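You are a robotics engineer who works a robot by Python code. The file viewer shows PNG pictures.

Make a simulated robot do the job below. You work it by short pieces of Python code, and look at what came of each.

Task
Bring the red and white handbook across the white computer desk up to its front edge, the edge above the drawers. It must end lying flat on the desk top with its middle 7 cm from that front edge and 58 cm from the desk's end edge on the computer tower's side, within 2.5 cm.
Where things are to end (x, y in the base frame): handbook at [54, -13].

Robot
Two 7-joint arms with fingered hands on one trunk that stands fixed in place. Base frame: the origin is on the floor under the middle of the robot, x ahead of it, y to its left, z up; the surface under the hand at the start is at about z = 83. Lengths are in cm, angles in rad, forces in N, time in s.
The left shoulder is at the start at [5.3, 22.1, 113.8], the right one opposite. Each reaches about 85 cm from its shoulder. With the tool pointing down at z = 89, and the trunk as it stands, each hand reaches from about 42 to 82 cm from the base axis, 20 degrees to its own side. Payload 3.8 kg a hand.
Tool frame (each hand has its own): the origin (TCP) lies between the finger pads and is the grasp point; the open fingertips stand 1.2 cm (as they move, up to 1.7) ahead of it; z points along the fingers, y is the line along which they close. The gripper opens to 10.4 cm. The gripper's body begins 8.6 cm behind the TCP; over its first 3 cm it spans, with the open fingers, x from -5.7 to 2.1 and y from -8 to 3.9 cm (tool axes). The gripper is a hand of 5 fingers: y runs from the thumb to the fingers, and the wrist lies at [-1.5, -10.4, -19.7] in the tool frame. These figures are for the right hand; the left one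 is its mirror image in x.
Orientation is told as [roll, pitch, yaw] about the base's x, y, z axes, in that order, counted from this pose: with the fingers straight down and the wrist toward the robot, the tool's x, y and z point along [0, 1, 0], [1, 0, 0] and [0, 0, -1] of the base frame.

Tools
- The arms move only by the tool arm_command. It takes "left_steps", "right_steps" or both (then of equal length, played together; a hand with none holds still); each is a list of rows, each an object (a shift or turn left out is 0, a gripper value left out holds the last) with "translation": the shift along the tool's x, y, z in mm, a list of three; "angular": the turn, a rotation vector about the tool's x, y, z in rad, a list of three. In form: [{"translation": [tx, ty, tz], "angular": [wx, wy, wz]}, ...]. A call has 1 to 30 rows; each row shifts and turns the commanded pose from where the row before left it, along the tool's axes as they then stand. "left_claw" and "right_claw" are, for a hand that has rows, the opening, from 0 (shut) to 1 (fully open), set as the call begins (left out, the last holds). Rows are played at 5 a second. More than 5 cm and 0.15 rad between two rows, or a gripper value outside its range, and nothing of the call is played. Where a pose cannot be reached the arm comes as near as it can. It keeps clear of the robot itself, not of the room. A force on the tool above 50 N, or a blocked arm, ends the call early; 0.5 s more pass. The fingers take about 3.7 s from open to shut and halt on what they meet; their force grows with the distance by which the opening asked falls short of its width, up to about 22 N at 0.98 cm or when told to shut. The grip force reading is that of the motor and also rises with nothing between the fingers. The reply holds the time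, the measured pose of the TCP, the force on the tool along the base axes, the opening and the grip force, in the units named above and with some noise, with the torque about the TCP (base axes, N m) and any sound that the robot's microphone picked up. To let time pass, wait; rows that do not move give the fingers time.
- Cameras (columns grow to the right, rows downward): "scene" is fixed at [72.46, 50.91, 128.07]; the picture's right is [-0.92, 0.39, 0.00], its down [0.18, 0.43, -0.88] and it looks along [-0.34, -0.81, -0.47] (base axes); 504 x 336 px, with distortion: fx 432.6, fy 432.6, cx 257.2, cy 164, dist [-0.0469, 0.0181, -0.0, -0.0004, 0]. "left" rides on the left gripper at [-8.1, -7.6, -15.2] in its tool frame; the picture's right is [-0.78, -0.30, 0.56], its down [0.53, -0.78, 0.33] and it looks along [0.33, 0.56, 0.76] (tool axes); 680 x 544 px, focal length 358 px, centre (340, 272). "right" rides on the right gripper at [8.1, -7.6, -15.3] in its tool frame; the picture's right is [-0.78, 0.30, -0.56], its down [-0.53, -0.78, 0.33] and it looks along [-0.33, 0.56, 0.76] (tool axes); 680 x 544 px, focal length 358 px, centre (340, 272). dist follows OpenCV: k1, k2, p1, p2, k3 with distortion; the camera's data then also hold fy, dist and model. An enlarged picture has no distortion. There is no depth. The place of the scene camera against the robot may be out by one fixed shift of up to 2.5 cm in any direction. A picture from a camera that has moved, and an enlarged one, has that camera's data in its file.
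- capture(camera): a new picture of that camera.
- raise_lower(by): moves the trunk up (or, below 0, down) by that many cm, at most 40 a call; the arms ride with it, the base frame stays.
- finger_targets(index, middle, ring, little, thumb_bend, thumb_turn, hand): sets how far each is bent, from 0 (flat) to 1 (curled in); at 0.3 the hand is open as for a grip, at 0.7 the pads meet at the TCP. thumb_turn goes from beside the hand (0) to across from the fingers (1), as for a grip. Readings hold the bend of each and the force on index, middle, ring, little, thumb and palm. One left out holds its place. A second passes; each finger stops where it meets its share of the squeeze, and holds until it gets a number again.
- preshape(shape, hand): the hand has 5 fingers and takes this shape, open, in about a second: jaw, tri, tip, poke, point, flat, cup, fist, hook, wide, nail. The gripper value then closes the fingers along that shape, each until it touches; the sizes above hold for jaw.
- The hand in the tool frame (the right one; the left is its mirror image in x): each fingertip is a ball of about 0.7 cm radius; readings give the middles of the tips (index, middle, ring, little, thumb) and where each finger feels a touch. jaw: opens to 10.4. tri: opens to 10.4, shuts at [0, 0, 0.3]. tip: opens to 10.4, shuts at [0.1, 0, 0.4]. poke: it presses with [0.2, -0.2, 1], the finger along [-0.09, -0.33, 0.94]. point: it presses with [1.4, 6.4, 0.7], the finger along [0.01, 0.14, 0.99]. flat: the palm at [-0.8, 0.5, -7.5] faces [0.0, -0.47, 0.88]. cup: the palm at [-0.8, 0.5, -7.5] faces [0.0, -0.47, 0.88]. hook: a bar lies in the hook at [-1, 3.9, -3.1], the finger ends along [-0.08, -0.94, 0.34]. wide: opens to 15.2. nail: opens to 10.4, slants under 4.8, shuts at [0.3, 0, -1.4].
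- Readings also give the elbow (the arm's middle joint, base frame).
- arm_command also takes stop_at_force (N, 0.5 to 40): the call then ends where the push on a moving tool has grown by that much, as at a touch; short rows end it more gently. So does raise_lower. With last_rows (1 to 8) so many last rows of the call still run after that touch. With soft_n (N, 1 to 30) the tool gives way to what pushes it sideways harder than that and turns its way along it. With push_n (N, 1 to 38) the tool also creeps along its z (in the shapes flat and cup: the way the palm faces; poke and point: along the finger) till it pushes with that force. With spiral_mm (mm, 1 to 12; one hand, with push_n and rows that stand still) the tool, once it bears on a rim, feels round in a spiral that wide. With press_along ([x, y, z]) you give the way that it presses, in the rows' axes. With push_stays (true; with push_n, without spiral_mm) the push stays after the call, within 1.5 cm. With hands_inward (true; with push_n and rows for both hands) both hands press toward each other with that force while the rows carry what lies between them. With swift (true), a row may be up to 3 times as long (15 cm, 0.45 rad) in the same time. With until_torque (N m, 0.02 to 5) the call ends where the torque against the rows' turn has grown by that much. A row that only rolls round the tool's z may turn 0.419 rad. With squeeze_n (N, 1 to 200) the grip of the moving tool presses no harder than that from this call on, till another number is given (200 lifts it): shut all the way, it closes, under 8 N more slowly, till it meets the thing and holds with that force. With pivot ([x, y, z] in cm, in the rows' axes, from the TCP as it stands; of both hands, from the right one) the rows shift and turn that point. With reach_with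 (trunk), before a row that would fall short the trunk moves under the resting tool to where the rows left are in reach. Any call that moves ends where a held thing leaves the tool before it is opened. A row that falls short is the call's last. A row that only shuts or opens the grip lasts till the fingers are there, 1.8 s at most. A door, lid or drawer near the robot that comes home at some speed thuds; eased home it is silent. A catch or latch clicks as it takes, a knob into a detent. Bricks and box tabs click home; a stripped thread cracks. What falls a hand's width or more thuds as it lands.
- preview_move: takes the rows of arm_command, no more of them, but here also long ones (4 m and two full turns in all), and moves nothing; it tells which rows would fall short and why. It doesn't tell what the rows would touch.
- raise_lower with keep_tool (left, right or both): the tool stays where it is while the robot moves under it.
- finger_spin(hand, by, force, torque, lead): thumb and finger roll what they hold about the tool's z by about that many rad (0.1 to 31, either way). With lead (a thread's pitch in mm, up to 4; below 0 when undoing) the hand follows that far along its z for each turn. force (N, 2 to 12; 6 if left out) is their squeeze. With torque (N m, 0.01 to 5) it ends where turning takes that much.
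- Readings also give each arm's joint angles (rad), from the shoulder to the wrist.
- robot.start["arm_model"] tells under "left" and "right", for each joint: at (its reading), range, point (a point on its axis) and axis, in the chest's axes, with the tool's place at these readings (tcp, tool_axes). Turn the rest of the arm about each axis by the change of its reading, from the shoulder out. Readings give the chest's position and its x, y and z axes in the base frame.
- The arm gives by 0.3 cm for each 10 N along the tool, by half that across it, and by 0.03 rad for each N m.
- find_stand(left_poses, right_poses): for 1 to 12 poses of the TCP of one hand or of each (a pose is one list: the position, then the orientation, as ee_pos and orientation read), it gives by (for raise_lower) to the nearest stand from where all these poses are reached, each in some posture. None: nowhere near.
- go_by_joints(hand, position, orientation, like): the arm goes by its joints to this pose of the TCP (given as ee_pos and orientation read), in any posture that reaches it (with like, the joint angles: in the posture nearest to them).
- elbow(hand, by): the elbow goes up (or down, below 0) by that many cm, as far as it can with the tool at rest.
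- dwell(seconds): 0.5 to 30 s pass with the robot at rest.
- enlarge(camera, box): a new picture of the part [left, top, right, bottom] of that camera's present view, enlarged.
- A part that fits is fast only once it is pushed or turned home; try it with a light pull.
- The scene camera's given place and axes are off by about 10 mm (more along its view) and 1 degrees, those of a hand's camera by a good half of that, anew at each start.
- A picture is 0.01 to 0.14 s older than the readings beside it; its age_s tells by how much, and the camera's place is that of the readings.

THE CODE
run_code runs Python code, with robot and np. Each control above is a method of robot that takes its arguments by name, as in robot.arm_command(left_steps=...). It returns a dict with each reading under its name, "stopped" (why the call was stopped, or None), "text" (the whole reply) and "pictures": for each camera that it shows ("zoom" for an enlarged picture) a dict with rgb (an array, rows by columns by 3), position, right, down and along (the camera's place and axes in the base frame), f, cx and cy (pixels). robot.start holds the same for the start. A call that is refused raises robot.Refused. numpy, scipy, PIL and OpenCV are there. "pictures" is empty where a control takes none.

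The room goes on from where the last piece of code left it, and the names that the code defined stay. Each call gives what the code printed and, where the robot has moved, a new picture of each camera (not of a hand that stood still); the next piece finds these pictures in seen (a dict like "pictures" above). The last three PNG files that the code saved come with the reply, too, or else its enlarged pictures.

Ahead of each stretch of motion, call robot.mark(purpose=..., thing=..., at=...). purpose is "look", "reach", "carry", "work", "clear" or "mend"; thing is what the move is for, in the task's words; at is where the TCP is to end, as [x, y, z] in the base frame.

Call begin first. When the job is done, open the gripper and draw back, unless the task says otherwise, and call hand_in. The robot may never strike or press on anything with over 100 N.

Request:
begin()

```text
The code runs in /workdir/runs/start0.
t: 0.0
left_ee_pos: [52.05, 5.32, 102.82]
left_orientation: [-0.001, 0.0, 0.002]
left_contact_force: [-0.6, -0.1, -0.3]
left_moment: [-0.01, 0.0, 0.04]
left_grip_width: 10.37
left_grip_force: 0.1
left_shape: jaw
left_bend: [0.3, 0.3, 0.3, 0.3, 0.3, 0.97]
left_finger forces: [0.0, 0.0, 0.0, 0.0, 0.1, 0.1]
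left_fingertips: [[-0.67, 5.79, 0.36], [1.1, 5.87, 0.38], [2.78, 5.99, -0.07], [4.32, 5.7, -1.9], [-0.02, -5.95, 0.23]]
left_joint angles: [1.194, 0.332, -0.73, 1.934, 0.552, -1.974, 0.873]
left_elbow: [30.93, 29.95, 101.62]
right_ee_pos: [43.5, -29.13, 101.36]
right_orientation: [0.001, -0.001, 0.0]
right_contact_force: [-0.1, 0.2, 0.3]
right_moment: [0.0, -0.01, 0.02]
right_grip_width: 10.37
right_grip_force: 0.1
right_shape: jaw
right_bend: [0.3, 0.3, 0.3, 0.3, 0.3, 0.97]
right_finger forces: [0.0, 0.1, 0.1, 0.0, 0.0, 0.1]
right_fingertips: [[0.57, 5.77, 0.26], [-1.17, 5.89, 0.45], [-2.78, 5.98, 0.04], [-4.31, 5.66, -1.92], [0.0, -5.95, 0.17]]
right_joint angles: [0.063, 1.58, 0.349, 2.337, 1.3, -1.292, 0.81]
right_elbow: [8.02, -51.32, 114.71]
trunk travel left (down, up): [-21.7, 24.0]
chest position: [1.42, -0.02, 114.4]
chest axes: [[0.9885, 0.0002, -0.151], [-0.0002, 1.0, 0.0001], [0.151, 0.0, 0.9885]]
at 0 s; pictures: scene, right, left
```

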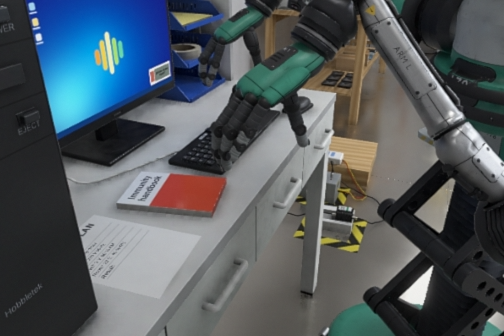

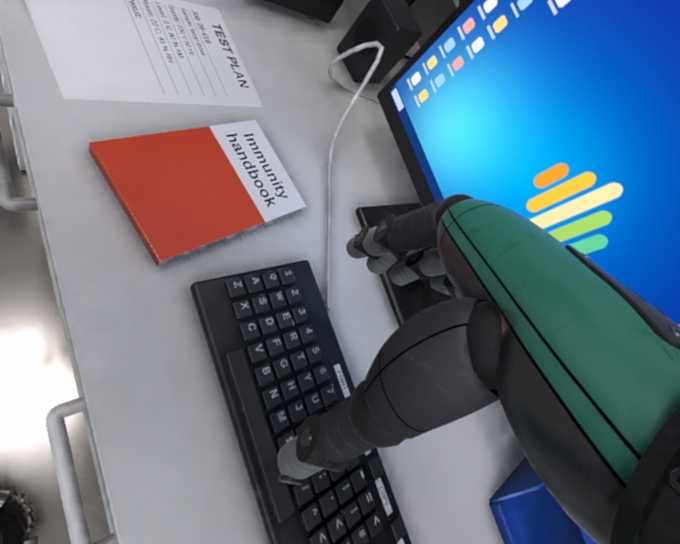

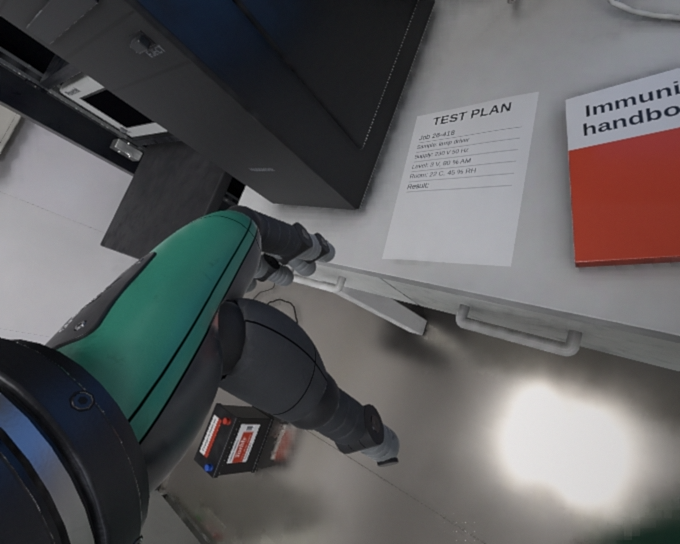

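```python
from PIL import Image
S=robot.start
print(S.keys())
for k,p in S['pictures'].items():
    print(k,{a:(b if a!='rgb' else b.shape) for a,b in p.items()})
    Image.fromarray(p['rgb']).resize((p['rgb'].shape[1]*2,p['rgb'].shape[0]*2),Image.LANCZOS).save(f'{k}0.png')
print(S['arm_model'])
```

```text
dict_keys(['stopped', 'text', 't', 'left_ee_pos', 'left_orientation', 'left_contact_force', 'left_moment', 'left_grip_width', 'left_grip_force', 'left_shape', 'left_bend', 'left_finger forces', 'left_fingertips', 'left_joint angles', 'left_elbow', 'right_ee_pos', 'right_orientation', 'right_contact_force', 'right_moment', 'right_grip_width', 'right_grip_force', 'right_shape', 'right_bend', 'right_finger forces', 'right_fingertips', 'right_joint angles', 'right_elbow', 'trunk travel left (down, up)', 'chest position', 'chest axes', 'pictures', 'arm_model'])
scene {'position': array([ 72.46,  50.91, 128.07]), 'right': array([-0.9215,  0.3885,  0.    ]), 'down': array([ 0.1815,  0.4304, -0.8842]), 'along': array([-0.3435, -0.8147, -0.4671]), 'f': 432.6, 'cx': 257.2, 'cy': 164.0, 'fy': 432.6, 'dist': array([-0.0469,  0.0181, -0.    , -0.0004,  0.    ]), 'model': 'radial', 'age_s': 0.111, 'rgb': (336, 504, 3)}
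right {'position': array([ 35.87, -21.01, 116.82]), 'right': array([ 0.2957, -0.7765,  0.5564]), 'down': array([-0.7763, -0.5348, -0.3337]), 'along': array([ 0.5567, -0.3333, -0.7609]), 'f': 358.1, 'cx': 340.0, 'cy': 272.0, 'age_s': 0.097, 'rgb': (544, 680, 3)}
left {'position': array([ 44.35,  -2.58, 117.99]), 'right': array([-0.2962, -0.7759, -0.5571]), 'down': array([-0.7761,  0.5355, -0.333 ]), 'along': array([ 0.5566,  0.3337, -0.7608]), 'f': 358.1, 'cx': 340.0, 'cy': 272.0, 'age_s': 0.096, 'rgb': (544, 680, 3)}
{'left': {'at': [1.19381, 0.33214, -0.73007, 1.934, 0.551, -1.97327, 0.87319], 'range': [[-1.15192, 2.96706], [-0.40143, 2.56563], [-2.56563, 2.56563], [0.03491, 2.51327], [-2.86234, 2.86234], [-2.00713, 2.00713], [-3.00197, 3.00197]], 'point': [[3.97, 15.22, 0.02], [3.97, 22.12, 0.02], [11.67, 24.97, -3.03], [31.05, 29.77, -8.32], [35.38, 22.61, -1.33], [38.34, 6.89, 14.21], [42.27, 6.89, 10.36]], 'axis': [[0.0, -1.0, 0.0001], [0.3679, 0.0001, 0.9299], [-0.8791, -0.326, 0.3478], [-0.0194, -0.7045, -0.7094], [-0.1329, 0.7051, -0.6966], [-0.5353, -0.6425, -0.5482], [-0.7154, -0.0001, 0.6987]], 'slides': [False, False, False, False, False, False, False], 'tcp': [51.64, 5.39, -3.72], 'tool_axes': [[-0.0002, 1.0, -0.0001], [0.9886, 0.0002, 0.1509], [0.1509, 0.0, -0.9886]]}, 'right': {'at': [0.06318, 1.57935, 0.34819, 2.33682, 1.30044, -1.29207, 0.80913], 'range': [[-1.15192, 2.96706], [-0.40143, 2.56563], [-2.56563, 2.56563], [0.03491, 2.51327], [-2.86234, 2.86234], [-2.00713, 2.00713], [-3.00197, 3.00197]], 'point': [[3.97, -15.2, 0.02], [3.97, -22.1, 0.02], [3.96, -30.86, 0.1], [6.66, -51.29, 1.46], [15.48, -46.12, 5.26], [30.22, -30.61, 11.56], [34.15, -30.62, 7.72]], 'axis': [[0.0, -1.0, 0.0001], [-0.998, 0.0, -0.0634], [-0.0006, -1.0, 0.0086], [-0.4001, 0.0081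, 0.9164], [0.6608, 0.6954, 0.2824], [0.5051, -0.6903, 0.518], [0.7155, -0.0007, -0.6986]], 'slides': [False, False, False, False, False, False, False], 'tcp': [43.52, -29.13, -6.36], 'tool_axes': [[0.0007, 1.0, -0.0002], [0.9885, -0.0007, 0.151], [0.151, -0.0003, -0.9885]]}}
at 0 s; pictures: scene0.png, right0.png, left0.png
```

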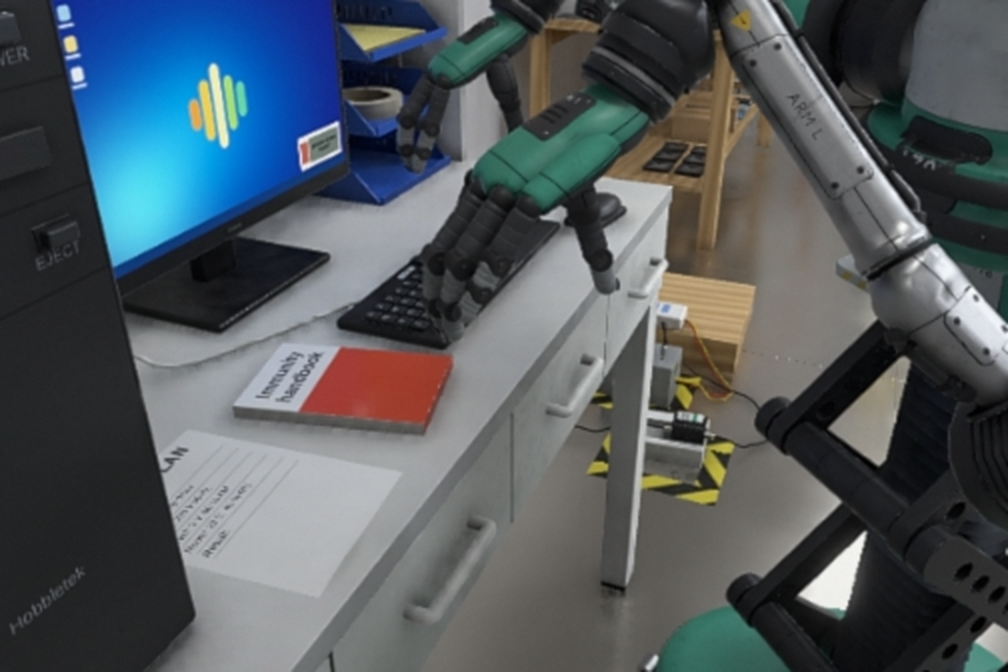

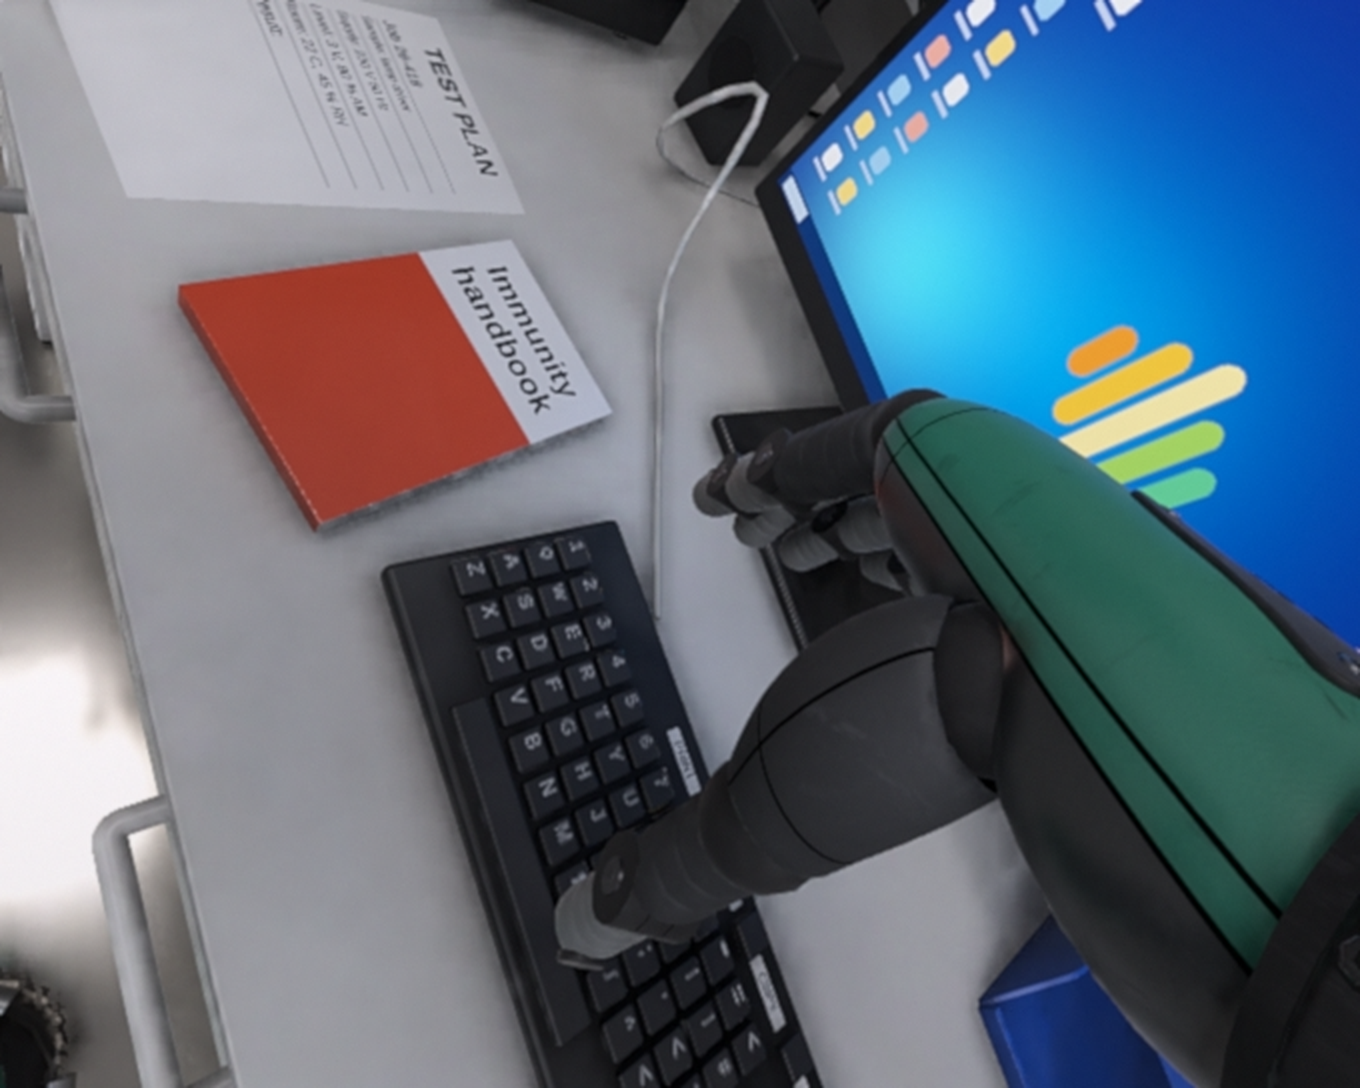

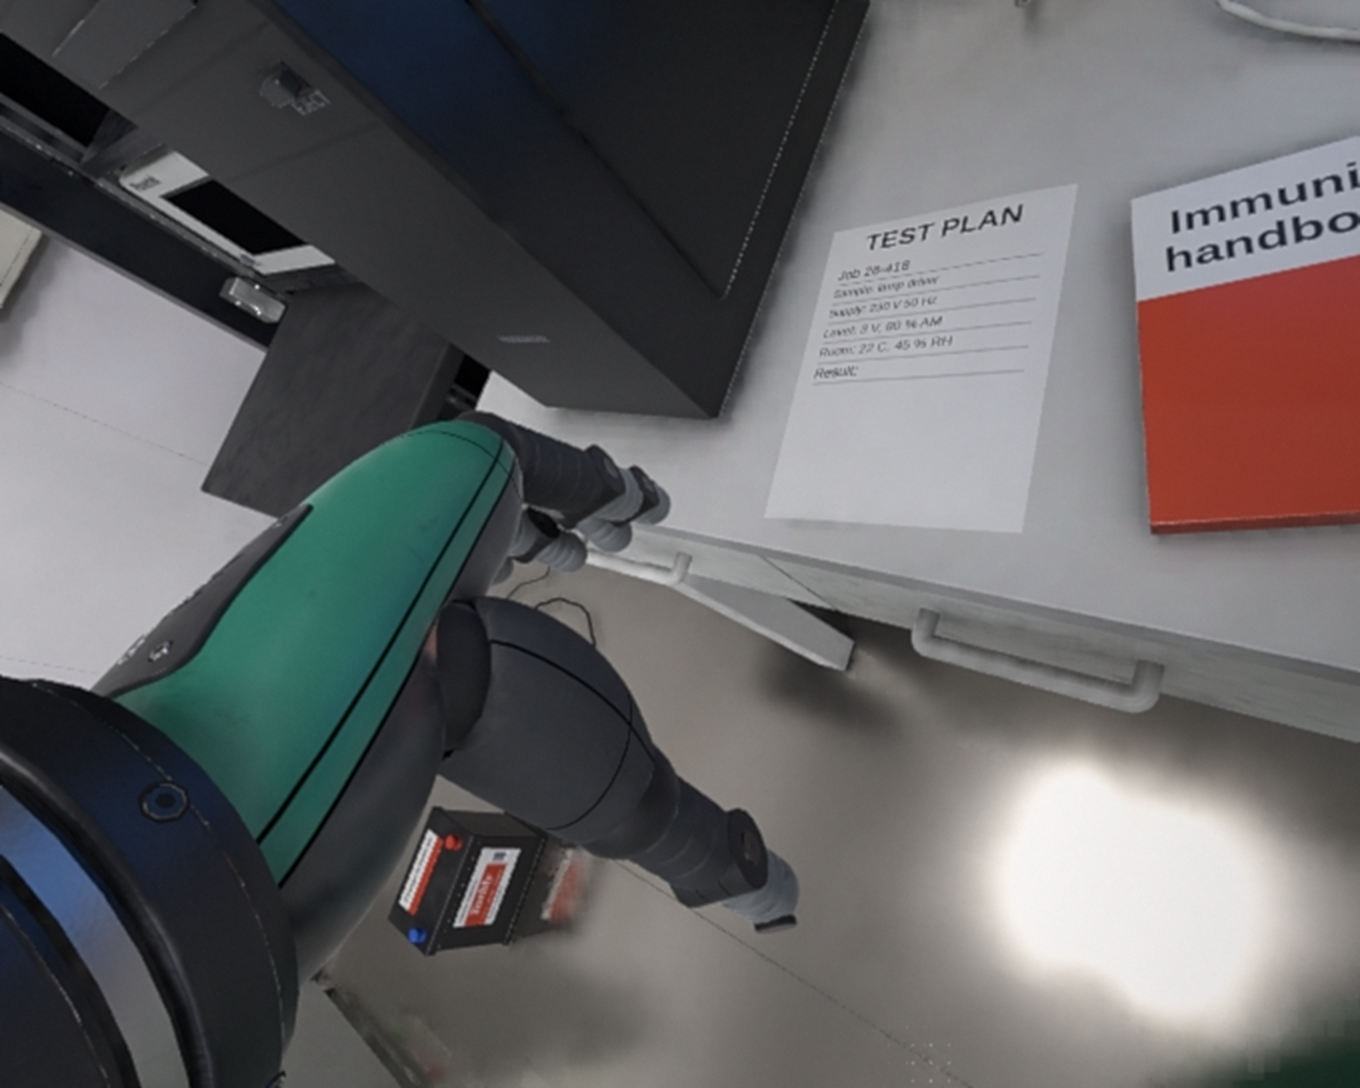

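```python
import cv2
def ray(p,u,v):
    if 'dist' in p and p['dist'] is not None and np.any(p['dist']):
        K=np.array([[p['f'],0,p['cx']],[0,p.get('fy',p['f']),p['cy']],[0,0,1]])
        x,y=cv2.undistortPoints(np.array([[[u,v]]],float),K,np.array(p['dist'],float))[0,0]
    else:
        x,y=(u-p['cx'])/p['f'],(v-p['cy'])/p['f']
    d=np.array(p['along'])+x*np.array(p['right'])+y*np.array(p['down'])
    return np.array(p['position'],float),d/np.linalg.norm(d)
def onz(p,u,v,z):
    o,d=ray(p,u,v); return o+d*(z-o[2])/d[2]
def tri(obs):
    A=np.zeros((3,3));b=np.zeros(3)
    R=[ray(*o) for o in obs]
    for o,d in R:
        M=np.eye(3)-np.outer(d,d);A+=M;b+=M@o
    X=np.linalg.solve(A,b)
    return X,[round(float(np.linalg.norm(np.cross(X-o,d))),2) for o,d in R]
def proj(p,X):
    v=np.array(X,float)-p['position']
    return np.array([p['cx']+p['f']*(v@p['right'])/(v@p['along']),p['cy']+p['f']*(v@p['down'])/(v@p['along'])])
np.set_printoptions(precision=2,suppress=True)
P=S['pictures'];sc,ri,le=P['scene'],P['right'],P['left']
h=lambda *a:[x/2-.25 for x in a]
for n,obs in dict(
 book_nearleft=[(sc,*h(425,421)),(ri,*h(181,285)),(le,*h(1150,524))],
 book_farleft=[(sc,*h(233,405)),(ri,*h(512,240)),(le,*h(1133,199))],
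 book_farright=[(sc,*h(283,343)),(ri,*h(611,411))],
 book_nearright=[(sc,*h(452,354)),(ri,*h(320,523))],
 paper_nr=[(sc,*h(402,472)),(ri,*h(127,196)),(le,*h(1022,532))],
 paper_fr=[(sc,*h(190,430)),(ri,*h(524,213)),(le,*h(1078,183))],
 paper_nl=[(sc,*h(320,597)),(le,*h(765,517))],
).items():
    print(n,*tri(obs), '| hands only', tri(obs[1:]) if len(obs)>2 else '')
Z={}
Z['r']=robot.enlarge(camera='right',box=[0,80,340,352])['pictures']['zoom']
Z['s']=robot.enlarge(camera='scene',box=[100,140,280,260])['pictures']['zoom']
Z['l']=robot.enlarge(camera='left',box=[200,130,420,306])['pictures']['zoom']
for k in Z: print(k,Z[k]['rgb'].shape,Z[k]['f'],Z[k]['cx'],Z[k]['cy'])
```

```text
book_nearleft [55.29 -8.63 86.1 ] [0.59, 0.53, 0.61] | hands only (array([55.91, -8.3 , 84.29]), [0.05, 0.05])
book_farleft [ 70.11 -17.53  85.78] [0.91, 0.39, 0.88] | hands only (array([ 71.22, -17.57,  84.02]), [0.28, 0.28])
book_farright [ 64.09 -27.79  86.  ] [0.55, 0.55] | hands only 
book_nearright [ 49.13 -19.04  86.23] [0.49, 0.49] | hands only 
paper_nr [58.46 -4.42 84.69] [0.66, 0.45, 0.37] | hands only (array([58.66, -4.08, 83.74]), [0.08, 0.08])
paper_fr [ 74.05 -17.03  84.52] [0.86, 0.35, 0.81] | hands only (array([ 75.16, -17.03,  82.91]), [0.26, 0.26])
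paper_nl [67.53  6.35 84.55] [0.49, 0.49] | hands only 
r (544, 680, 3) 716.2 680.0 384.0
s (332, 504, 3) 1187.0 437.8 66.2
l (544, 680, 3) 1106.9 432.7 438.9
at 0 s; pictures: 002_zoom.png, 003_zoom.png, 004_zoom.png
```

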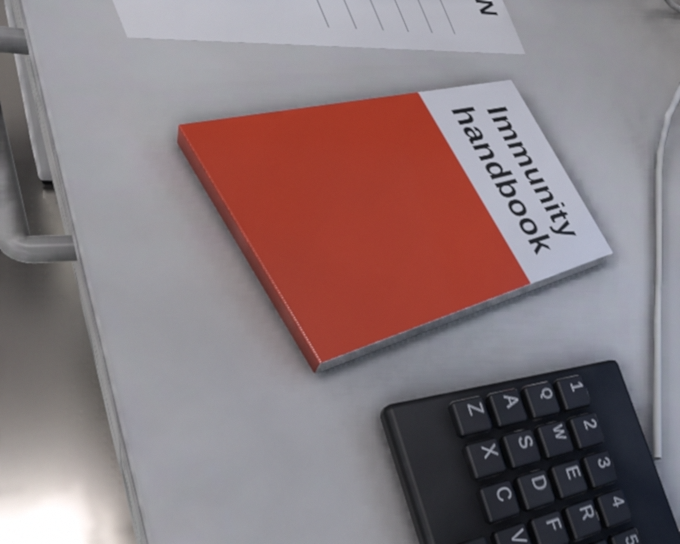

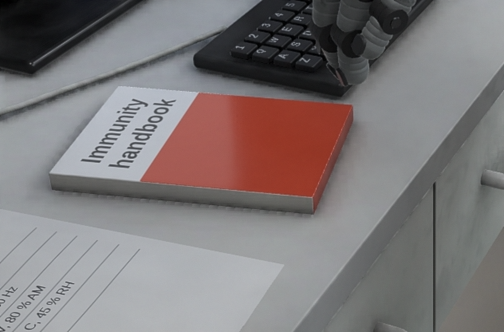

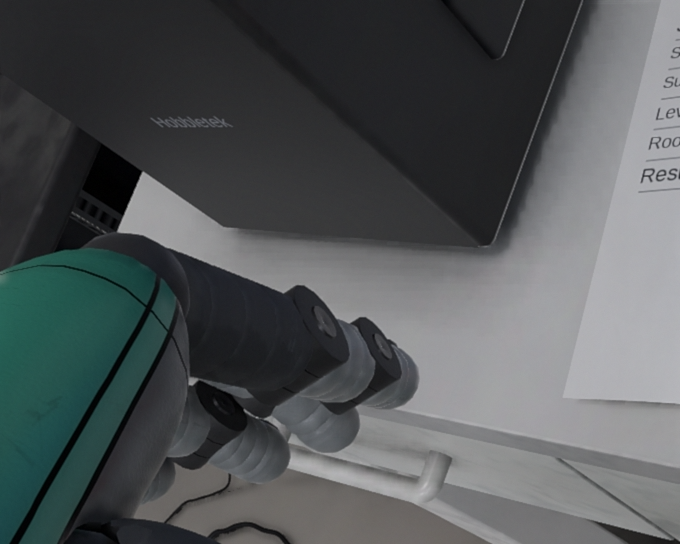

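```python
zr,zs,zl=Z['r'],Z['s'],Z['l']
for zd in (83,):
    zb=zd+1.3
    B=np.array([onz(zr,*q,zb) for q in [(180,125),(512,80),(612,252),(321,363)]])
    print('book R',B,B.mean(0),[np.linalg.norm(B[i]-B[i-1]) for i in range(4)])
    Bs=np.array([onz(zs,*q,zb) for q in [(313,197),(50,173),(118,86),(353,104)]])
    print('book S',Bs,Bs.mean(0),[np.linalg.norm(Bs[i]-Bs[i-1]) for i in range(4)])
    print('book L',onz(le,*h(1150,524),zb),onz(le,*h(1133,199),zb))
    E=np.array([onz(ri,*h(*q),zd) for q in [(0,85),(27,200),(76,405),(172,800),(237,1080)]]);print('edge R',E)
    EL=np.array([onz(le,*h(*q),zd) for q in [(665,526),(1000,595),(1358,672)]]);print('edge L',EL)
    ES=np.array([onz(sc,*h(*q),zd) for q in [(286,670),(500,408),(670,187)]]);print('edge S',ES)
    print('end L',[onz(zl,*q,zd) for q in [(143,172),(117,232)]])
    print('kbd',[onz(ri,*h(*q),zd+1.5) for q in [(385,568),(617,520),(545,1080),(820,1080)]])
    print('paper',[onz(le,*h(*q),zd) for q in [(1022,532),(1078,183),(765,517),(833,233)]])
    print('paperR',[onz(ri,*h(*q),zd) for q in [(127,196),(524,213)]])
    print('tower',onz(le,*h(718,418),zd),onz(le,*h(548,405),zd))
    print('monitor base',onz(ri,*h(714,415),zd+1))
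print('monitor corner', tri([(ri,*h(757,190)),(sc,*h(118,297))]))
```

```text
book R [[ 55.82  -8.29  84.3 ]
 [ 71.3  -17.72  84.3 ]
 [ 64.91 -27.97  84.3 ]
 [ 49.49 -18.75  84.3 ]] [ 60.38 -18.18  84.3 ] [np.float64(12.222809354495451), np.float64(18.12449207208262), np.float64(12.079236270968627), np.float64(17.970001502827262)]
book S [[ 54.89 -11.75  84.3 ]
 [ 70.37 -21.38  84.3 ]
 [ 64.08 -31.95  84.3 ]
 [ 48.43 -22.33  84.3 ]] [ 59.44 -21.85  84.3 ] [np.float64(12.402047745499974), np.float64(18.2347876810361), np.float64(12.294844378032666), np.float64(18.372021425529923)]
book L [55.96 -8.32 84.3 ] [ 70.67 -17.26  84.3 ]
edge R [[ 60.2    2.5   83.  ]
 [ 56.02  -1.71  83.  ]
 [ 49.17  -8.64  83.  ]
 [ 37.72 -20.29  83.  ]
 [ 30.71 -27.31  83.  ]]
edge L [[ 71.91  13.34  83.  ]
 [ 56.88  -1.72  83.  ]
 [ 47.94 -10.5   83.  ]]
edge S [[ 71.08   9.83  83.  ]
 [ 46.9  -13.35  83.  ]
 [ -2.96 -63.2   83.  ]]
end L [array([98.09, 24.1 , 83.  ]), array([95.32, 26.91, 83.  ])]
kbd [array([ 49.08, -21.99,  84.5 ]), array([ 58.41, -30.97,  84.5 ]), array([ 33.56, -37.99,  84.5 ]), array([ 37.08, -52.7 ,  84.5 ])]
paper [array([59.05, -4.14, 83.  ]), array([ 74.76, -16.83,  83.  ]), array([68.06,  6.95, 83.  ]), array([83.94, -5.65, 83.  ])]
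paperR [array([59.08, -3.68, 83.  ]), array([ 75.42, -17.11,  83.  ])]
tower [76.8   6.92 83.  ] [89.35 19.43 83.  ]
monitor base [ 70.46 -34.29  84.  ]
monitor corner (array([ 78.25, -27.72,  93.87]), [0.38, 0.38])
at 0 s; pictures: none, as the robot has not moved
```

```python
from scipy.spatial.transform import Rotation as Rot, Slerp
R0=np.array([[0,1,0],[1,0,0],[0,0,-1.]]).T
def Rof(o): return Rot.from_euler('xyz',o).as_matrix()@R0
def rows_from(p0,Rs,poses):
    rows=[];p=np.array(p0,float);R=Rs
    for q,Q in poses:
        rows.append(dict(translation=[float(a) for a in R.T@(np.array(q)-p)*10],angular=[float(a) for a in Rot.from_matrix(R.T@Q).as_rotvec()]))
        p=np.array(q,float);R=Q
    return rows
def bez(p0,c,p1,Ra,Rb,n):
    sl=Slerp([0,1],Rot.from_matrix([Ra,Rb]));out=[]
    for i in range(1,n+1):
        t=i/n;s=0.5*t+0.5*(3*t*t-2*t**3)
        out.append(((1-s)**2*np.array(p0)+2*s*(1-s)*np.array(c)+s*s*np.array(p1),sl(min(s,1)).as_matrix()))
    return out
p0=np.array(S['right_ee_pos']);Ra=Rof(S['right_orientation'])
ori=[0,-0.013,-0.28];Rb=Rof(ori)
C=np.array([60.3,-18.1]);G=np.array([54.1,-13.2])
p1=np.array([C[0],C[1],87.6])
tips=np.array(S['right_fingertips'])
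u=np.array([np.cos(-.543),np.sin(-.543)]);v=np.array([-u[1],u[0]])
for t in tips:
    w=p1+Rb@t;print(w,(w[:2]-C)@u,(w[:2]-C)@v)
path=bez(p0,[57,-20.3,97],p1,Ra,Rb,12)
rows=rows_from(p0,Ra,path)
full=rows_from(p0,Ra,path+[(np.r_[C,85.3],Rb),(np.r_[G,85.3],Rb),(np.array([49,-21,98]),Rb)])
print(robot.preview_move(right_steps=full)['text'])
```

```text
[ 66.01 -19.15  87.42] 5.426200135866168 2.0512284445418345
[ 65.64 -20.85  87.23] 5.996811767174118 0.40289632796976466
[ 65.28 -22.42  87.64] 6.497128621643839 -1.1297323914854873
[ 64.52 -23.8   89.59] 6.561322163163028 -2.69693258329693
[ 54.58 -16.46  87.35] -5.742786186230954 -1.54616719035048
every row is in reach
right fingertips at the last pose, as now bent (base frame): [[54.7, -22.0, 97.9], [54.3, -23.7, 97.8], [53.8, -25.3, 98.2], [53.2, -26.7, 100.1], [43.3, -19.4, 97.9]]
at 0 s; pictures: scene
```

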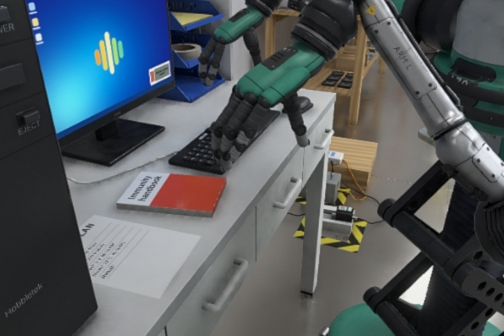

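```python
p1=np.array([60.7,-18.2,87.4])
path=bez(p0,[57.3,-20.3,97],p1,Ra,Rb,12)
robot.mark(purpose='reach',thing='red and white handbook',at=[60.7,-18.2,85.3])
r=robot.arm_command(right_steps=rows_from(p0,Ra,path))
print(r['text'])
```

```text
t: 3.0
left_ee_pos: [52.08, 5.3, 102.8]
left_orientation: [-0.001, 0.0, 0.002]
left_contact_force: [0.0, -0.3, 0.9]
left_moment: [0.01, 0.0, 0.0]
left_grip_width: 10.37
left_grip_force: 0.1
left_shape: jaw
left_bend: [0.3, 0.3, 0.3, 0.3, 0.3, 0.97]
left_finger forces: [0.0, 0.0, 0.1, 0.0, 0.0, 0.0]
left_fingertips: [[-0.67, 5.79, 0.36], [1.1, 5.87, 0.38], [2.78, 5.99, -0.07], [4.32, 5.7, -1.9], [-0.02, -5.95, 0.23]]
left_joint angles: [1.194, 0.332, -0.73, 1.934, 0.552, -1.974, 0.873]
left_elbow: [30.93, 29.65, 101.39]
right_ee_pos: [60.82, -18.14, 87.59]
right_orientation: [0.001, -0.012, -0.278]
right_contact_force: [0.1, -0.1, -0.3]
right_moment: [0.01, -0.01, -0.02]
right_grip_width: 10.38
right_grip_force: 0.1
right_shape: jaw
right_bend: [0.3, 0.3, 0.3, 0.3, 0.3, 0.97]
right_finger forces: [0.0, 0.0, 0.0, 0.0, 0.0, 0.1]
right_fingertips: [[0.57, 5.77, 0.26], [-1.17, 5.89, 0.45], [-2.78, 5.98, 0.04], [-4.31, 5.66, -1.92], [0.0, -5.95, 0.17]]
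right_joint angles: [-0.988, 2.538, 0.81, 1.695, 1.127, -0.911, 1.592]
right_elbow: [28.87, -36.77, 122.48]
right joints allow a turn about the tool's z of: [0.349, -0.698]
trunk travel left (down, up): [-21.7, 24.0]
chest position: [1.43, -0.03, 114.37]
chest axes: [[0.9885, 0.0, -0.1514], [0.0, 1.0, 0.0002], [0.1514, -0.0002, 0.9885]]
at 3 s; pictures: scene, right
```

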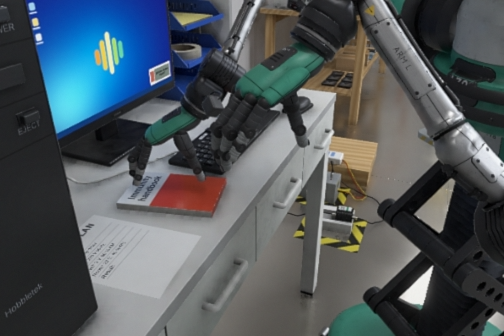

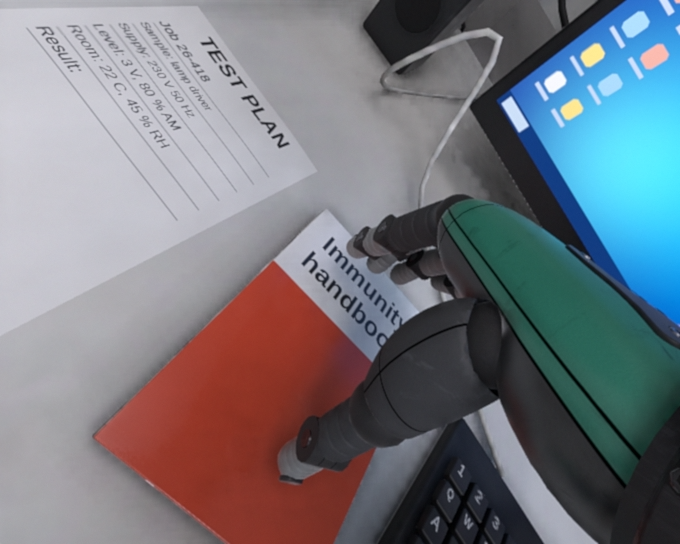

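```python
r1=seen['right']
print(tri([(r1,94,437),(zr,180,125)]),tri([(r1,327,209),(zr,512,80)]),tri([(r1,316,171),(ri,*h(524,213))]))
print(onz(r1,94,437,84.3),onz(r1,327,209,84.3))
```

```text
(array([55.3 , -8.75, 85.25]), [0.1, 0.1]) (array([ 70.27, -17.81,  85.22]), [0.02, 0.02]) (array([ 74.26, -17.22,  83.98]), [0.02, 0.02])
[55.35 -8.86 84.3 ] [ 71.03 -18.3   84.3 ]
at 3 s; pictures: none, as the robot has not moved
```

```python
path=[(p1+np.array([0,0,-0.25*i]),Rb) for i in range(1,14)]
r=robot.arm_command(right_steps=rows_from(p1,Rb,path),stop_at_force=3)
def show(r):
    print('stopped',r['stopped'])
    print('\n'.join(l for l in r['text'].split('\n') if not l.startswith('left_')))
show(r)
```

```text
stopped stopped in row 10 (right hand): the force on the tool changed by as much as was asked; the commanded pose now lies on the row's line, as far along as the tool got
t: 5.5
right_ee_pos: [60.84, -18.18, 85.36]
right_orientation: [0.003, -0.015, -0.278]
right_contact_force: [-0.6, 0.3, 1.5]
right_moment: [-0.06, -0.07, -0.04]
right_grip_width: 10.37
right_grip_force: 0.2
right_shape: jaw
right_bend: [0.3, 0.3, 0.3, 0.3, 0.3, 0.97]
right_finger forces: [0.0, 1.3, 0.0, 0.1, 0.0, 0.1]
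right_fingertips: [[0.57, 5.77, 0.26], [-1.17, 5.89, 0.45], [-2.78, 5.98, 0.04], [-4.31, 5.66, -1.92], [-0.07, -6.01, 0.17]]
right_touch: [-, [-0.88, 6.19, 1.11], -, -, -]
right_joint angles: [-1.026, 2.55, 0.794, 1.682, 1.077, -0.888, 1.637]
right_elbow: [29.54, -36.77, 121.77]
right joints allow a turn about the tool's z of: [0.175, -0.698]
trunk travel left (down, up): [-21.7, 24.0]
chest position: [1.41, -0.01, 114.37]
chest axes: [[0.9885, 0.0, -0.1512], [0.0, 1.0, 0.0], [0.1512, 0.0, 0.9885]]
stopped in row 10 (right hand): the force on the tool changed by as much as was asked; the commanded pose now lies on the row's line, as far along as the tool got
at 6 s; pictures: scene, right
```

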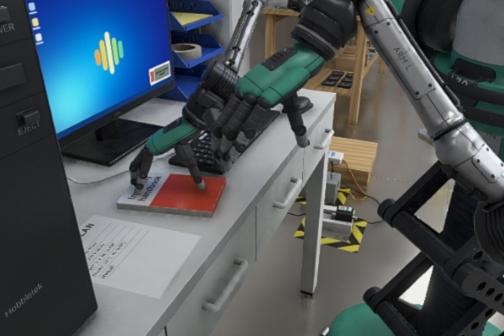

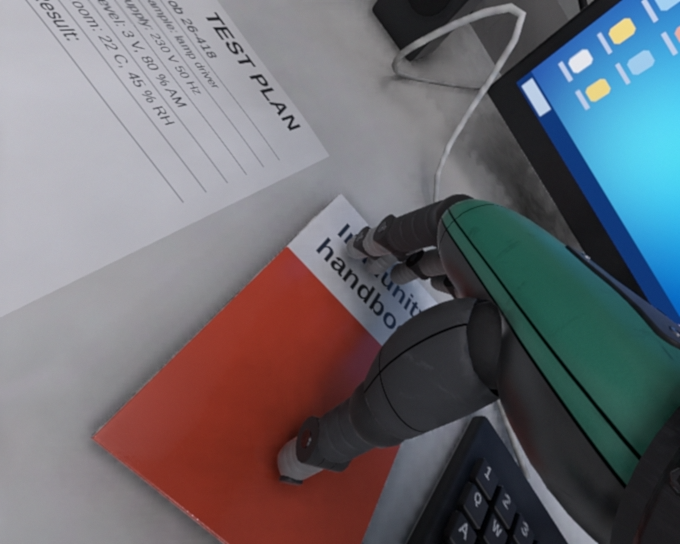

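```python
r2=seen['right']
D=np.r_[G-np.array([60.25,-18.3]),0]
pc=np.array(r['right_ee_pos']);pstart=pc.copy()
print(D,robot.preview_move(right_steps=rows_from(pc,Rb,[(pc+D*s,Rb) for s in np.linspace(.1,1,10)]))['text'])
robot.mark(purpose='work',thing='red and white handbook',at=[float(a) for a in pc+D])
ss=[0,0,0,0.03,0.08,0.15,0.22,0.29,0.35]
r=robot.arm_command(right_steps=rows_from(pc,Rb,[(pc+D*s,Rb) for s in ss]),push_n=7)
show(r)
```

```text
[-6.15  5.1   0.  ] every row is in reach
right fingertips at the last pose, as now bent (base frame): [[60.3, -14.2, 85.3], [59.9, -15.8, 85.2], [59.4, -17.5, 85.6], [58.8, -18.8, 87.5], [48.8, -11.5, 85.2]]
stopped None
t: 7.8
right_ee_pos: [58.79, -16.61, 85.38]
right_orientation: [0.001, -0.022, -0.277]
right_contact_force: [2.8, -2.2, 7.4]
right_moment: [-0.1, -0.17, 0.06]
right_grip_width: 10.32
right_grip_force: 0.0
right_shape: jaw
right_bend: [0.3, 0.3, 0.3, 0.3, 0.3, 0.97]
right_finger forces: [0.0, 5.2, 0.0, 0.0, 2.5, 0.1]
right_fingertips: [[0.57, 5.77, 0.26], [-1.07, 6.06, 0.31], [-2.78, 5.98, 0.04], [-4.31, 5.66, -1.92], [-0.06, -5.93, 0.19]]
right_touch: [-, [-0.97, 6.16, 1.07], -, -, [0.01, -5.92, 0.89]]
right_joint angles: [-1.016, 2.559, 0.796, 1.761, 1.031, -0.934, 1.724]
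right_elbow: [29.73, -36.56, 121.9]
right joints allow a turn about the tool's z of: [0.175, -0.698]
trunk travel left (down, up): [-21.7, 24.0]
chest position: [1.38, -0.01, 114.37]
chest axes: [[0.9886, 0.0, -0.1508], [0.0, 1.0, 0.0], [0.1508, 0.0, 0.9886]]
at 8 s; pictures: scene, right
```

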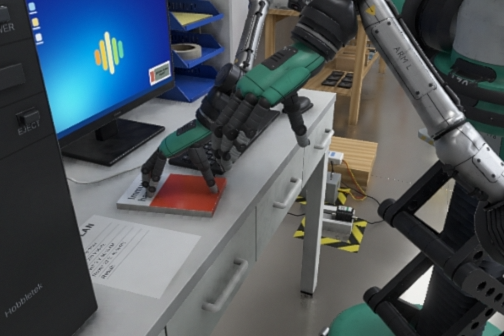

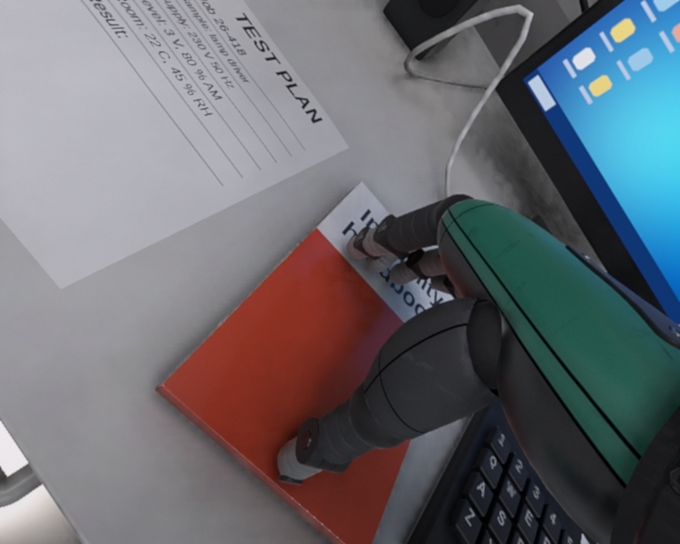

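```python
r3=seen['right']
print('now',onz(r3,160,386,84.25),onz(r3,362,182,84.25))
print('before',onz(r2,94,437,84.25),onz(r2,341,194,84.25))
print('cord',[onz(ri,*h(*q),83.2) for q in [(658,615),(658,500),(658,400),(665,300)]])
print('edge',onz(r3,0,420,83),onz(r3,85,543,83))
C=np.array([60.2,-18.35])
pc=np.array(r['right_ee_pos'])
pcmd=np.r_[(p1+D*0.35)[:2],85.15]
for yaw in (-0.606,-0.5,-0.4):
  for pitch in (0.2,):
    Rc=Rof([0.05,pitch,yaw])
    W=(Rc@tips.T).T
    mid=np.r_[C+u*(9+0.75+1.0)+v*(-1.5),83.95]
    pt=mid-W[1]
    print(yaw,pitch,'tcp',pt)
    for w in W+pt: print('   ',w,round((w[:2]-C)@u,2),round((w[:2]-C)@v,2))
    sl=Slerp([0,1],Rot.from_matrix([Rb,Rc]))
    path=[(pc+[0,0,1.5],Rb)]+[(pc+(pt-pc)*s+[0,0,2.5],sl(s).as_matrix()) for s in (.25,.5,.75,1)]+[(pt,Rc),(pt+D*.5,Rc),(pt+D*1.13,Rc)]
    print(robot.preview_move(right_steps=rows_from(pc,Rb,path))['text'])
```

```text
now [55.44 -8.94 84.25] [ 71.21 -18.46  84.25]
before [55.43 -9.04 84.25] [ 71.18 -18.48  84.25]
cord [array([ 55.39, -35.99,  83.2 ]), array([ 62.3 , -33.24,  83.2 ]), array([ 69.16, -30.51,  83.2 ]), array([ 77.46, -27.84,  83.2 ])]
edge [53.79 -4.46 83.  ] [50.2  -8.15 83.  ]
-0.606 0.2 tcp [ 64.62 -21.02  85.62]
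    [ 69.56 -23.73  84.25] 10.8 0.23
    [ 68.63 -25.19  83.95] 10.75 -1.5
    [ 67.83 -26.61  84.25] 10.8 -3.13
    [ 66.95 -27.99  86.16] 10.76 -4.76
    [ 59.8  -17.67  86.63] -0.69 0.38
right hand would fall short: row 5, 6, 7 (row 5: joint 1, 2 at its end (1 is at the shoulder); short by 0.6 cm and 0.035 rad; another posture of the arm reaches the last pose; with reach_with the robot looks for a place from which the rows are in reach)
right fingertips at the last pose, as now bent (base frame): [[62.5, -17.8, 83.8], [61.6, -19.3, 83.7], [60.6, -20.7, 83.9], [59.8, -22.1, 85.7], [52.7, -11.8, 86.2]]
-0.5 0.2 tcp [ 64.2  -21.46  85.62]
    [ 69.4  -23.64  84.25] 10.61 0.22
    [ 68.63 -25.19  83.95] 10.75 -1.5
    [ 67.98 -26.69  84.25] 10.97 -3.12
    [ 67.26 -28.15  86.16] 11.1 -4.74
    [ 59.06 -18.64  86.63] -0.83 -0.84
right hand would fall short: row 6 (row 6: joint 1, 2 at its end (1 is at the shoulder); short by 0.7 cm and 0.0 rad; another posture of the arm reaches the last pose; with reach_with the robot looks for a place from which the rows are in reach)
right fingertips at the last pose, as now bent (base frame): [[62.3, -17.7, 83.8], [61.6, -19.3, 83.7], [60.8, -20.8, 83.9], [60.1, -22.3, 85.7], [52.0, -12.8, 86.2]]
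-0.4 0.2 tcp [ 63.85 -21.92  85.62]
    [ 69.24 -23.57  84.25] 10.44 0.2
    [ 68.63 -25.19  83.95] 10.75 -1.5
    [ 68.14 -26.75  84.25] 11.13 -3.09
    [ 67.56 -28.27  86.16] 11.43 -4.69
    [ 58.45 -19.63  86.63] -0.83 -2.0
every row is in reach
right fingertips at the last pose, as now bent (base frame): [[62.1, -17.7, 83.8], [61.6, -19.3, 83.7], [60.9, -20.9, 83.9], [60.4, -22.4, 85.7], [51.3, -13.8, 86.2]]
at 8 s; pictures: scene
```

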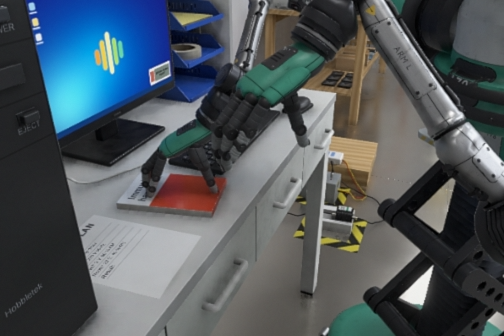

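```python
from scipy.optimize import least_squares
M=S['arm_model']['right']
def fk(q,cp,ca):
    R=np.eye(3);t=np.zeros(3);pts=[]
    for i in range(7):
        a=np.array(M['axis'][i]);p=np.array(M['point'][i])
        pts.append(R@p+t)
        Ri=Rot.from_rotvec(a/np.linalg.norm(a)*(q[i]-M['at'][i])).as_matrix()
        t=R@(p-Ri@p)+t;R=R@Ri
    A=np.array(ca).T
    return A@(R@np.array(M['tcp'])+t)+cp,A@R@np.array(M['tool_axes']).T,[A@p+cp for p in pts]
cp=np.array(r['chest position']);ca=r['chest axes'];q0=np.array(r['right_joint angles'])
print(fk(q0,cp,ca))
def ik(p,R,ez,q,cp):
    def f(q):
        a,b,pts=fk(q,cp,ca)
        return np.r_[a-p,30*Rot.from_matrix(b.T@R).as_rotvec(),0.3*(pts[3][2]-ez)]
    s=least_squares(f,q);return s.x,s.cost
Rc=Rof([0.05,0.2,-0.606]);pt=np.array([64.62,-21.02,85.62])
for nm,p,R in (('now',pc,Rb),('hook',pt,Rc),('end',pt+D*1.13,Rc)):
    q=q0
    for ez in (122,118,114,110,106,102,98):
        q,c=ik(p,R,ez,q,cp);print(nm,ez,q,round(c,3),fk(q,cp,ca)[2][3])
# cord
for qs in [(170,154),(150,161),(125,172),(100,181),(85,183)]:
    best=min(((tri([(sc,*qs),(ri,x,y)]),y) for y,x in zip(np.arange(100,308,2),np.interp(np.arange(100,308,2),[100,125,150,200,308],[355,340,332,329,329]))),key=lambda a:a[0][1][0])
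    print(best)
```

```text
(array([ 58.82, -16.58,  85.35]), array([[ 0.27,  0.96,  0.02],
       [ 0.96, -0.27, -0.01],
       [ 0.  ,  0.02, -1.  ]]), [array([  5.31, -15.21, 113.79]), array([  5.31, -22.11, 113.79]), array([ 12.04, -26.93, 116.67]), array([ 29.61, -36.4 , 121.93]), array([ 37.24, -30.43, 116.92]), array([ 47.94, -15.04, 104.82]), array([ 51.22, -15.98, 100.51])])
now 122 [-1.01  2.56  0.8   1.76  1.05 -0.93  1.71] 0.0 [ 29.61 -36.37 122.  ]
now 118 [-1.18  2.45  1.02  1.76  0.96 -1.06  1.61] 0.0 [ 29.16 -38.68 118.  ]
now 114 [-1.37  2.39  1.26  1.76  0.87 -1.18  1.52] 0.0 [ 28.56 -40.02 114.  ]
now 110 [-1.58  2.36  1.52  1.76  0.77 -1.27  1.42] 0.0 [ 27.82 -40.55 110.  ]
now 106 [-1.79  2.37  1.78  1.76  0.67 -1.36  1.31] 0.0 [ 26.96 -40.33 106.  ]
now 102 [-1.99  2.42  2.03  1.76  0.55 -1.45  1.19] 0.0 [ 25.97 -39.3  102.  ]
now 98 [-2.18  2.52  2.27  1.76  0.42 -1.52  1.06] 0.0 [ 24.82 -37.32  98.  ]
hook 122 [-1.03  2.73  0.68  1.29  1.69 -0.87  1.46] 0.0 [ 31.63 -32.18 122.  ]
hook 118 [-1.2   2.6   1.    1.29  1.43 -1.05  1.46] 0.0 [ 31.26 -35.16 118.  ]
hook 114 [-1.38  2.53  1.3   1.29  1.23 -1.19  1.42] 0.0 [ 30.81 -36.64 114.  ]
hook 110 [-1.58  2.51  1.61  1.29  1.04 -1.32  1.35] 0.0 [ 30.31 -37.01 110.  ]
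hook 106 [-1.77  2.54  1.92  1.29  0.85 -1.44  1.27] 0.0 [ 29.75 -36.36 106.  ]
hook 102 [-1.95  2.62  2.23  1.29  0.63 -1.55  1.15] 0.0 [ 29.14 -34.53 102.  ]
hook 98 [-2.11  2.78  2.56  1.29  0.35 -1.64  0.98] 0.0 [ 28.44 -30.89  98.  ]
end 122 [-1.03  2.62  0.85  1.62  1.41 -1.05  1.78] 0.0 [ 30.56 -34.61 122.  ]
end 118 [-1.2   2.53  1.09  1.62  1.26 -1.2   1.74] 0.0 [ 30.37 -36.8  118.  ]
end 114 [-1.38  2.47  1.33  1.62  1.13 -1.33  1.68] 0.0 [ 29.99 -38.   114.  ]
end 110 [-1.58  2.45  1.58  1.62  1.   -1.45  1.62] 0.0 [ 29.45 -38.36 110.  ]
end 106 [-1.77  2.47  1.83  1.62  0.86 -1.56  1.53] 0.0 [ 28.77 -37.92 106.  ]
end 102 [-1.96  2.54  2.08  1.62  0.7  -1.66  1.43] 0.0 [ 27.93 -36.62 102.  ]
end 98 [-2.13  2.64  2.32  1.62  0.51 -1.75  1.3 ] 0.0 [ 26.89 -34.21  98.  ]
((array([ 57.49, -32.8 ,  86.69]), [0.02, 0.02]), np.int64(268))
((array([ 62.08, -30.95,  86.79]), [0.01, 0.01]), np.int64(228))
((array([ 67.51, -29.21,  86.25]), [0.02, 0.02]), np.int64(190))
((array([ 72.5 , -27.66,  86.1 ]), [0.01, 0.01]), np.int64(158))
((array([ 75.2 , -26.92,  86.61]), [0.04, 0.04]), np.int64(140))
at 8 s; pictures: none, as the robot has not moved
```

```python
lo=np.array(M['range'])[:,0];hi=np.array(M['range'])[:,1]
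def margin(p,R):
    best=-9;q=q0
    for ez in np.arange(123,117,-.5):
        q,c=ik(p,R,ez,q,cp)
        if c<1e-3: best=max(best,min((q-lo).min(),(hi-q).min()))
    return round(best,3)
for roll,pitch,yaw in [(0.06,.12,-.606),(0.1,.12,-.606),(0.1,.11,-.57),(0.14,.11,-.606),(0.1,.12,-.53),(0.05,.2,-.4)]:
    Rc=Rof([roll,pitch,yaw]);W=(Rc@tips.T).T
    mid=np.r_[C+u*(9+0.75+0.9)+v*(-1.5),83.95];pt=mid-W[1]
    print((roll,pitch,yaw),pt,'z',(W+pt)[:,2],'u',((W+pt)[:,:2]-C)@u,[margin(x,Rc) for x in (pt+[0,0,2],pt,pt+D*.5,pt+D*1.13)])
    sl=Slerp([0,1],Rot.from_matrix([Rb,Rc]))
    path=[(pc+[0,0,1.],Rb)]+[(pc+(pt-pc)*s+[0,0,2.],sl(s).as_matrix()) for s in (.25,.5,.75,1)]+[(pt,Rc),(pt+D*.5,Rc),(pt+D*1.13,Rc)]
    print('   ',robot.preview_move(right_steps=rows_from(pc,Rb,path))['text'].split('\n')[0])
```

```text
(0.06, 0.12, -0.606) [ 64.44 -20.9   85.17] z [84.26 83.95 84.25 86.14 85.71] u [10.67 10.65 10.67 10.48 -0.97] [np.float64(-0.003), np.float64(-0.021), np.float64(0.0), np.float64(0.004)]
    right hand would fall short: row 6 (row 6: joint 1, 2 at its end (1 is at the shoulder); short by 2.1 cm and 0.0 rad; another posture of the arm reaches the last pose; with reach_with the robot looks for a place from which the rows are in reach)
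(0.1, 0.12, -0.606) [ 64.43 -20.93  85.22] z [84.32 83.95 84.18 86.01 85.76] u [10.68 10.65 10.67 10.45 -0.96] [np.float64(0.015), np.float64(-0.007), np.float64(0.015), np.float64(0.024)]
    every row is in reach
(0.1, 0.11, -0.57) [ 64.27 -21.07  85.16] z [84.32 83.95 84.19 86.01 85.64] u [10.62 10.65 10.72 10.56 -1.04] [np.float64(0.026), np.float64(0.007), np.float64(0.029), np.float64(0.033)]
    every row is in reach
(0.14, 0.11, -0.606) [ 64.41 -20.94  85.2 ] z [84.39 83.95 84.12 85.87 85.69] u [10.68 10.65 10.66 10.41 -0.98] [np.float64(0.029), np.float64(0.009), np.float64(0.031), np.float64(0.042)]
    every row is in reach
(0.1, 0.12, -0.53) [ 64.12 -21.25  85.22] z [84.32 83.95 84.18 86.01 85.76] u [10.55 10.65 10.79 10.71 -1.07] [np.float64(0.035), np.float64(0.013), np.float64(0.036), np.float64(0.052)]
    every row is in reach
(0.05, 0.2, -0.4) [ 63.77 -21.87  85.62] z [84.25 83.95 84.25 86.16 86.63] u [10.34 10.65 11.03 11.33 -0.93] [np.float64(0.033), np.float64(0.012), np.float64(0.047), np.float64(0.064)]
    every row is in reach
at 8 s; pictures: scene
```

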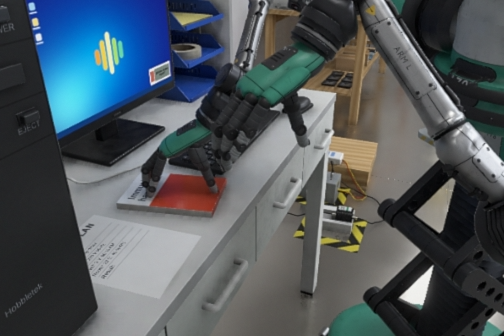

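```python
Rc=Rof([0.13,0.12,-0.58]);W=(Rc@tips.T).T
mid=np.r_[C+u*10.9+v*(-1.55),83.97];pt=mid-W[1]
print(pt,margin(pt,Rc))
pa=pt+[0,0,1.7]
sl=Slerp([0,1],Rot.from_matrix([Rb,Rc]))
c1=pcmd+[0,0,3.2];c2=pa+[-0.8,0.6,1.2]
path=[]
for t in np.linspace(0,1,9)[1:]:
    q=(1-t)**3*pcmd+3*t*(1-t)**2*c1+3*t*t*(1-t)*c2+t**3*pa
    path.append((q,sl(min(1,3*t*t-2*t**3)).as_matrix()))
    print(q,((path[-1][1]@tips.T).T+q)[:,2])
rows=rows_from(pcmd,Rb,path)
pv=robot.preview_move(right_steps=rows_from(pcmd,Rb,path+[(pt,Rc),(pt+D*.5,Rc),(pt+D*1.15,Rc)]))['text'];print(pv)
if pv.startswith('every row'):
    robot.mark(purpose='reach',thing="red and white handbook's far edge",at=[float(a) for a in pt])
    r=robot.arm_command(right_steps=rows);show(r)
```

```text
[ 64.5  -21.22  85.27] 0.009
[ 58.77 -16.6   86.2 ] [85.99 85.79 86.19 88.13 85.98]
[ 59.37 -17.08  86.95] [86.68 86.45 86.82 88.75 86.81]
[ 60.22 -17.78  87.45] [87.07 86.8  87.13 89.03 87.43]
[ 61.23 -18.59  87.71] [87.21 86.89 87.18 89.05 87.83]
[ 62.27 -19.44  87.76] [87.13 86.77 87.03 88.85 88.03]
[ 63.24 -20.22  87.64] [86.89 86.5  86.71 88.51 88.05]
[ 64.02 -20.84  87.37] [86.53 86.11 86.3  88.08 87.87]
[ 64.5  -21.22  86.97] [86.1  85.67 85.86 87.63 87.51]
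every row is in reach
right fingertips at the last pose, as now bent (base frame): [[62.6, -18.0, 84.2], [61.8, -19.5, 83.9], [60.8, -20.9, 84.0], [59.9, -22.4, 85.7], [52.6, -12.2, 85.6]]
stopped None
t: 9.9
right_ee_pos: [64.51, -21.35, 86.65]
right_orientation: [0.125, 0.121, -0.581]
right_contact_force: [-0.5, 0.0, 0.4]
right_moment: [-0.02, -0.01, 0.01]
right_grip_width: 10.38
right_grip_force: 0.1
right_shape: jaw
right_bend: [0.3, 0.3, 0.3, 0.3, 0.3, 0.97]
right_finger forces: [0.0, 0.1, 0.1, 0.1, 0.0, 0.1]
right_fingertips: [[0.57, 5.77, 0.26], [-1.07, 5.92, 0.4], [-2.78, 5.98, 0.04], [-4.31, 5.66, -1.92], [0.01, -5.96, 0.18]]
right_joint angles: [-1.084, 2.552, 0.869, 1.435, 1.367, -0.927, 1.599]
right_elbow: [30.12, -36.33, 120.29]
right joints allow a turn about the tool's z of: [0.0, -0.698]
trunk travel left (down, up): [-21.6, 24.0]
chest position: [1.44, -0.02, 114.37]
chest axes: [[0.9885, 0.0, -0.1515], [0.0, 1.0, 0.0], [0.1515, 0.0, 0.9885]]
at 10 s; pictures: scene, right
```

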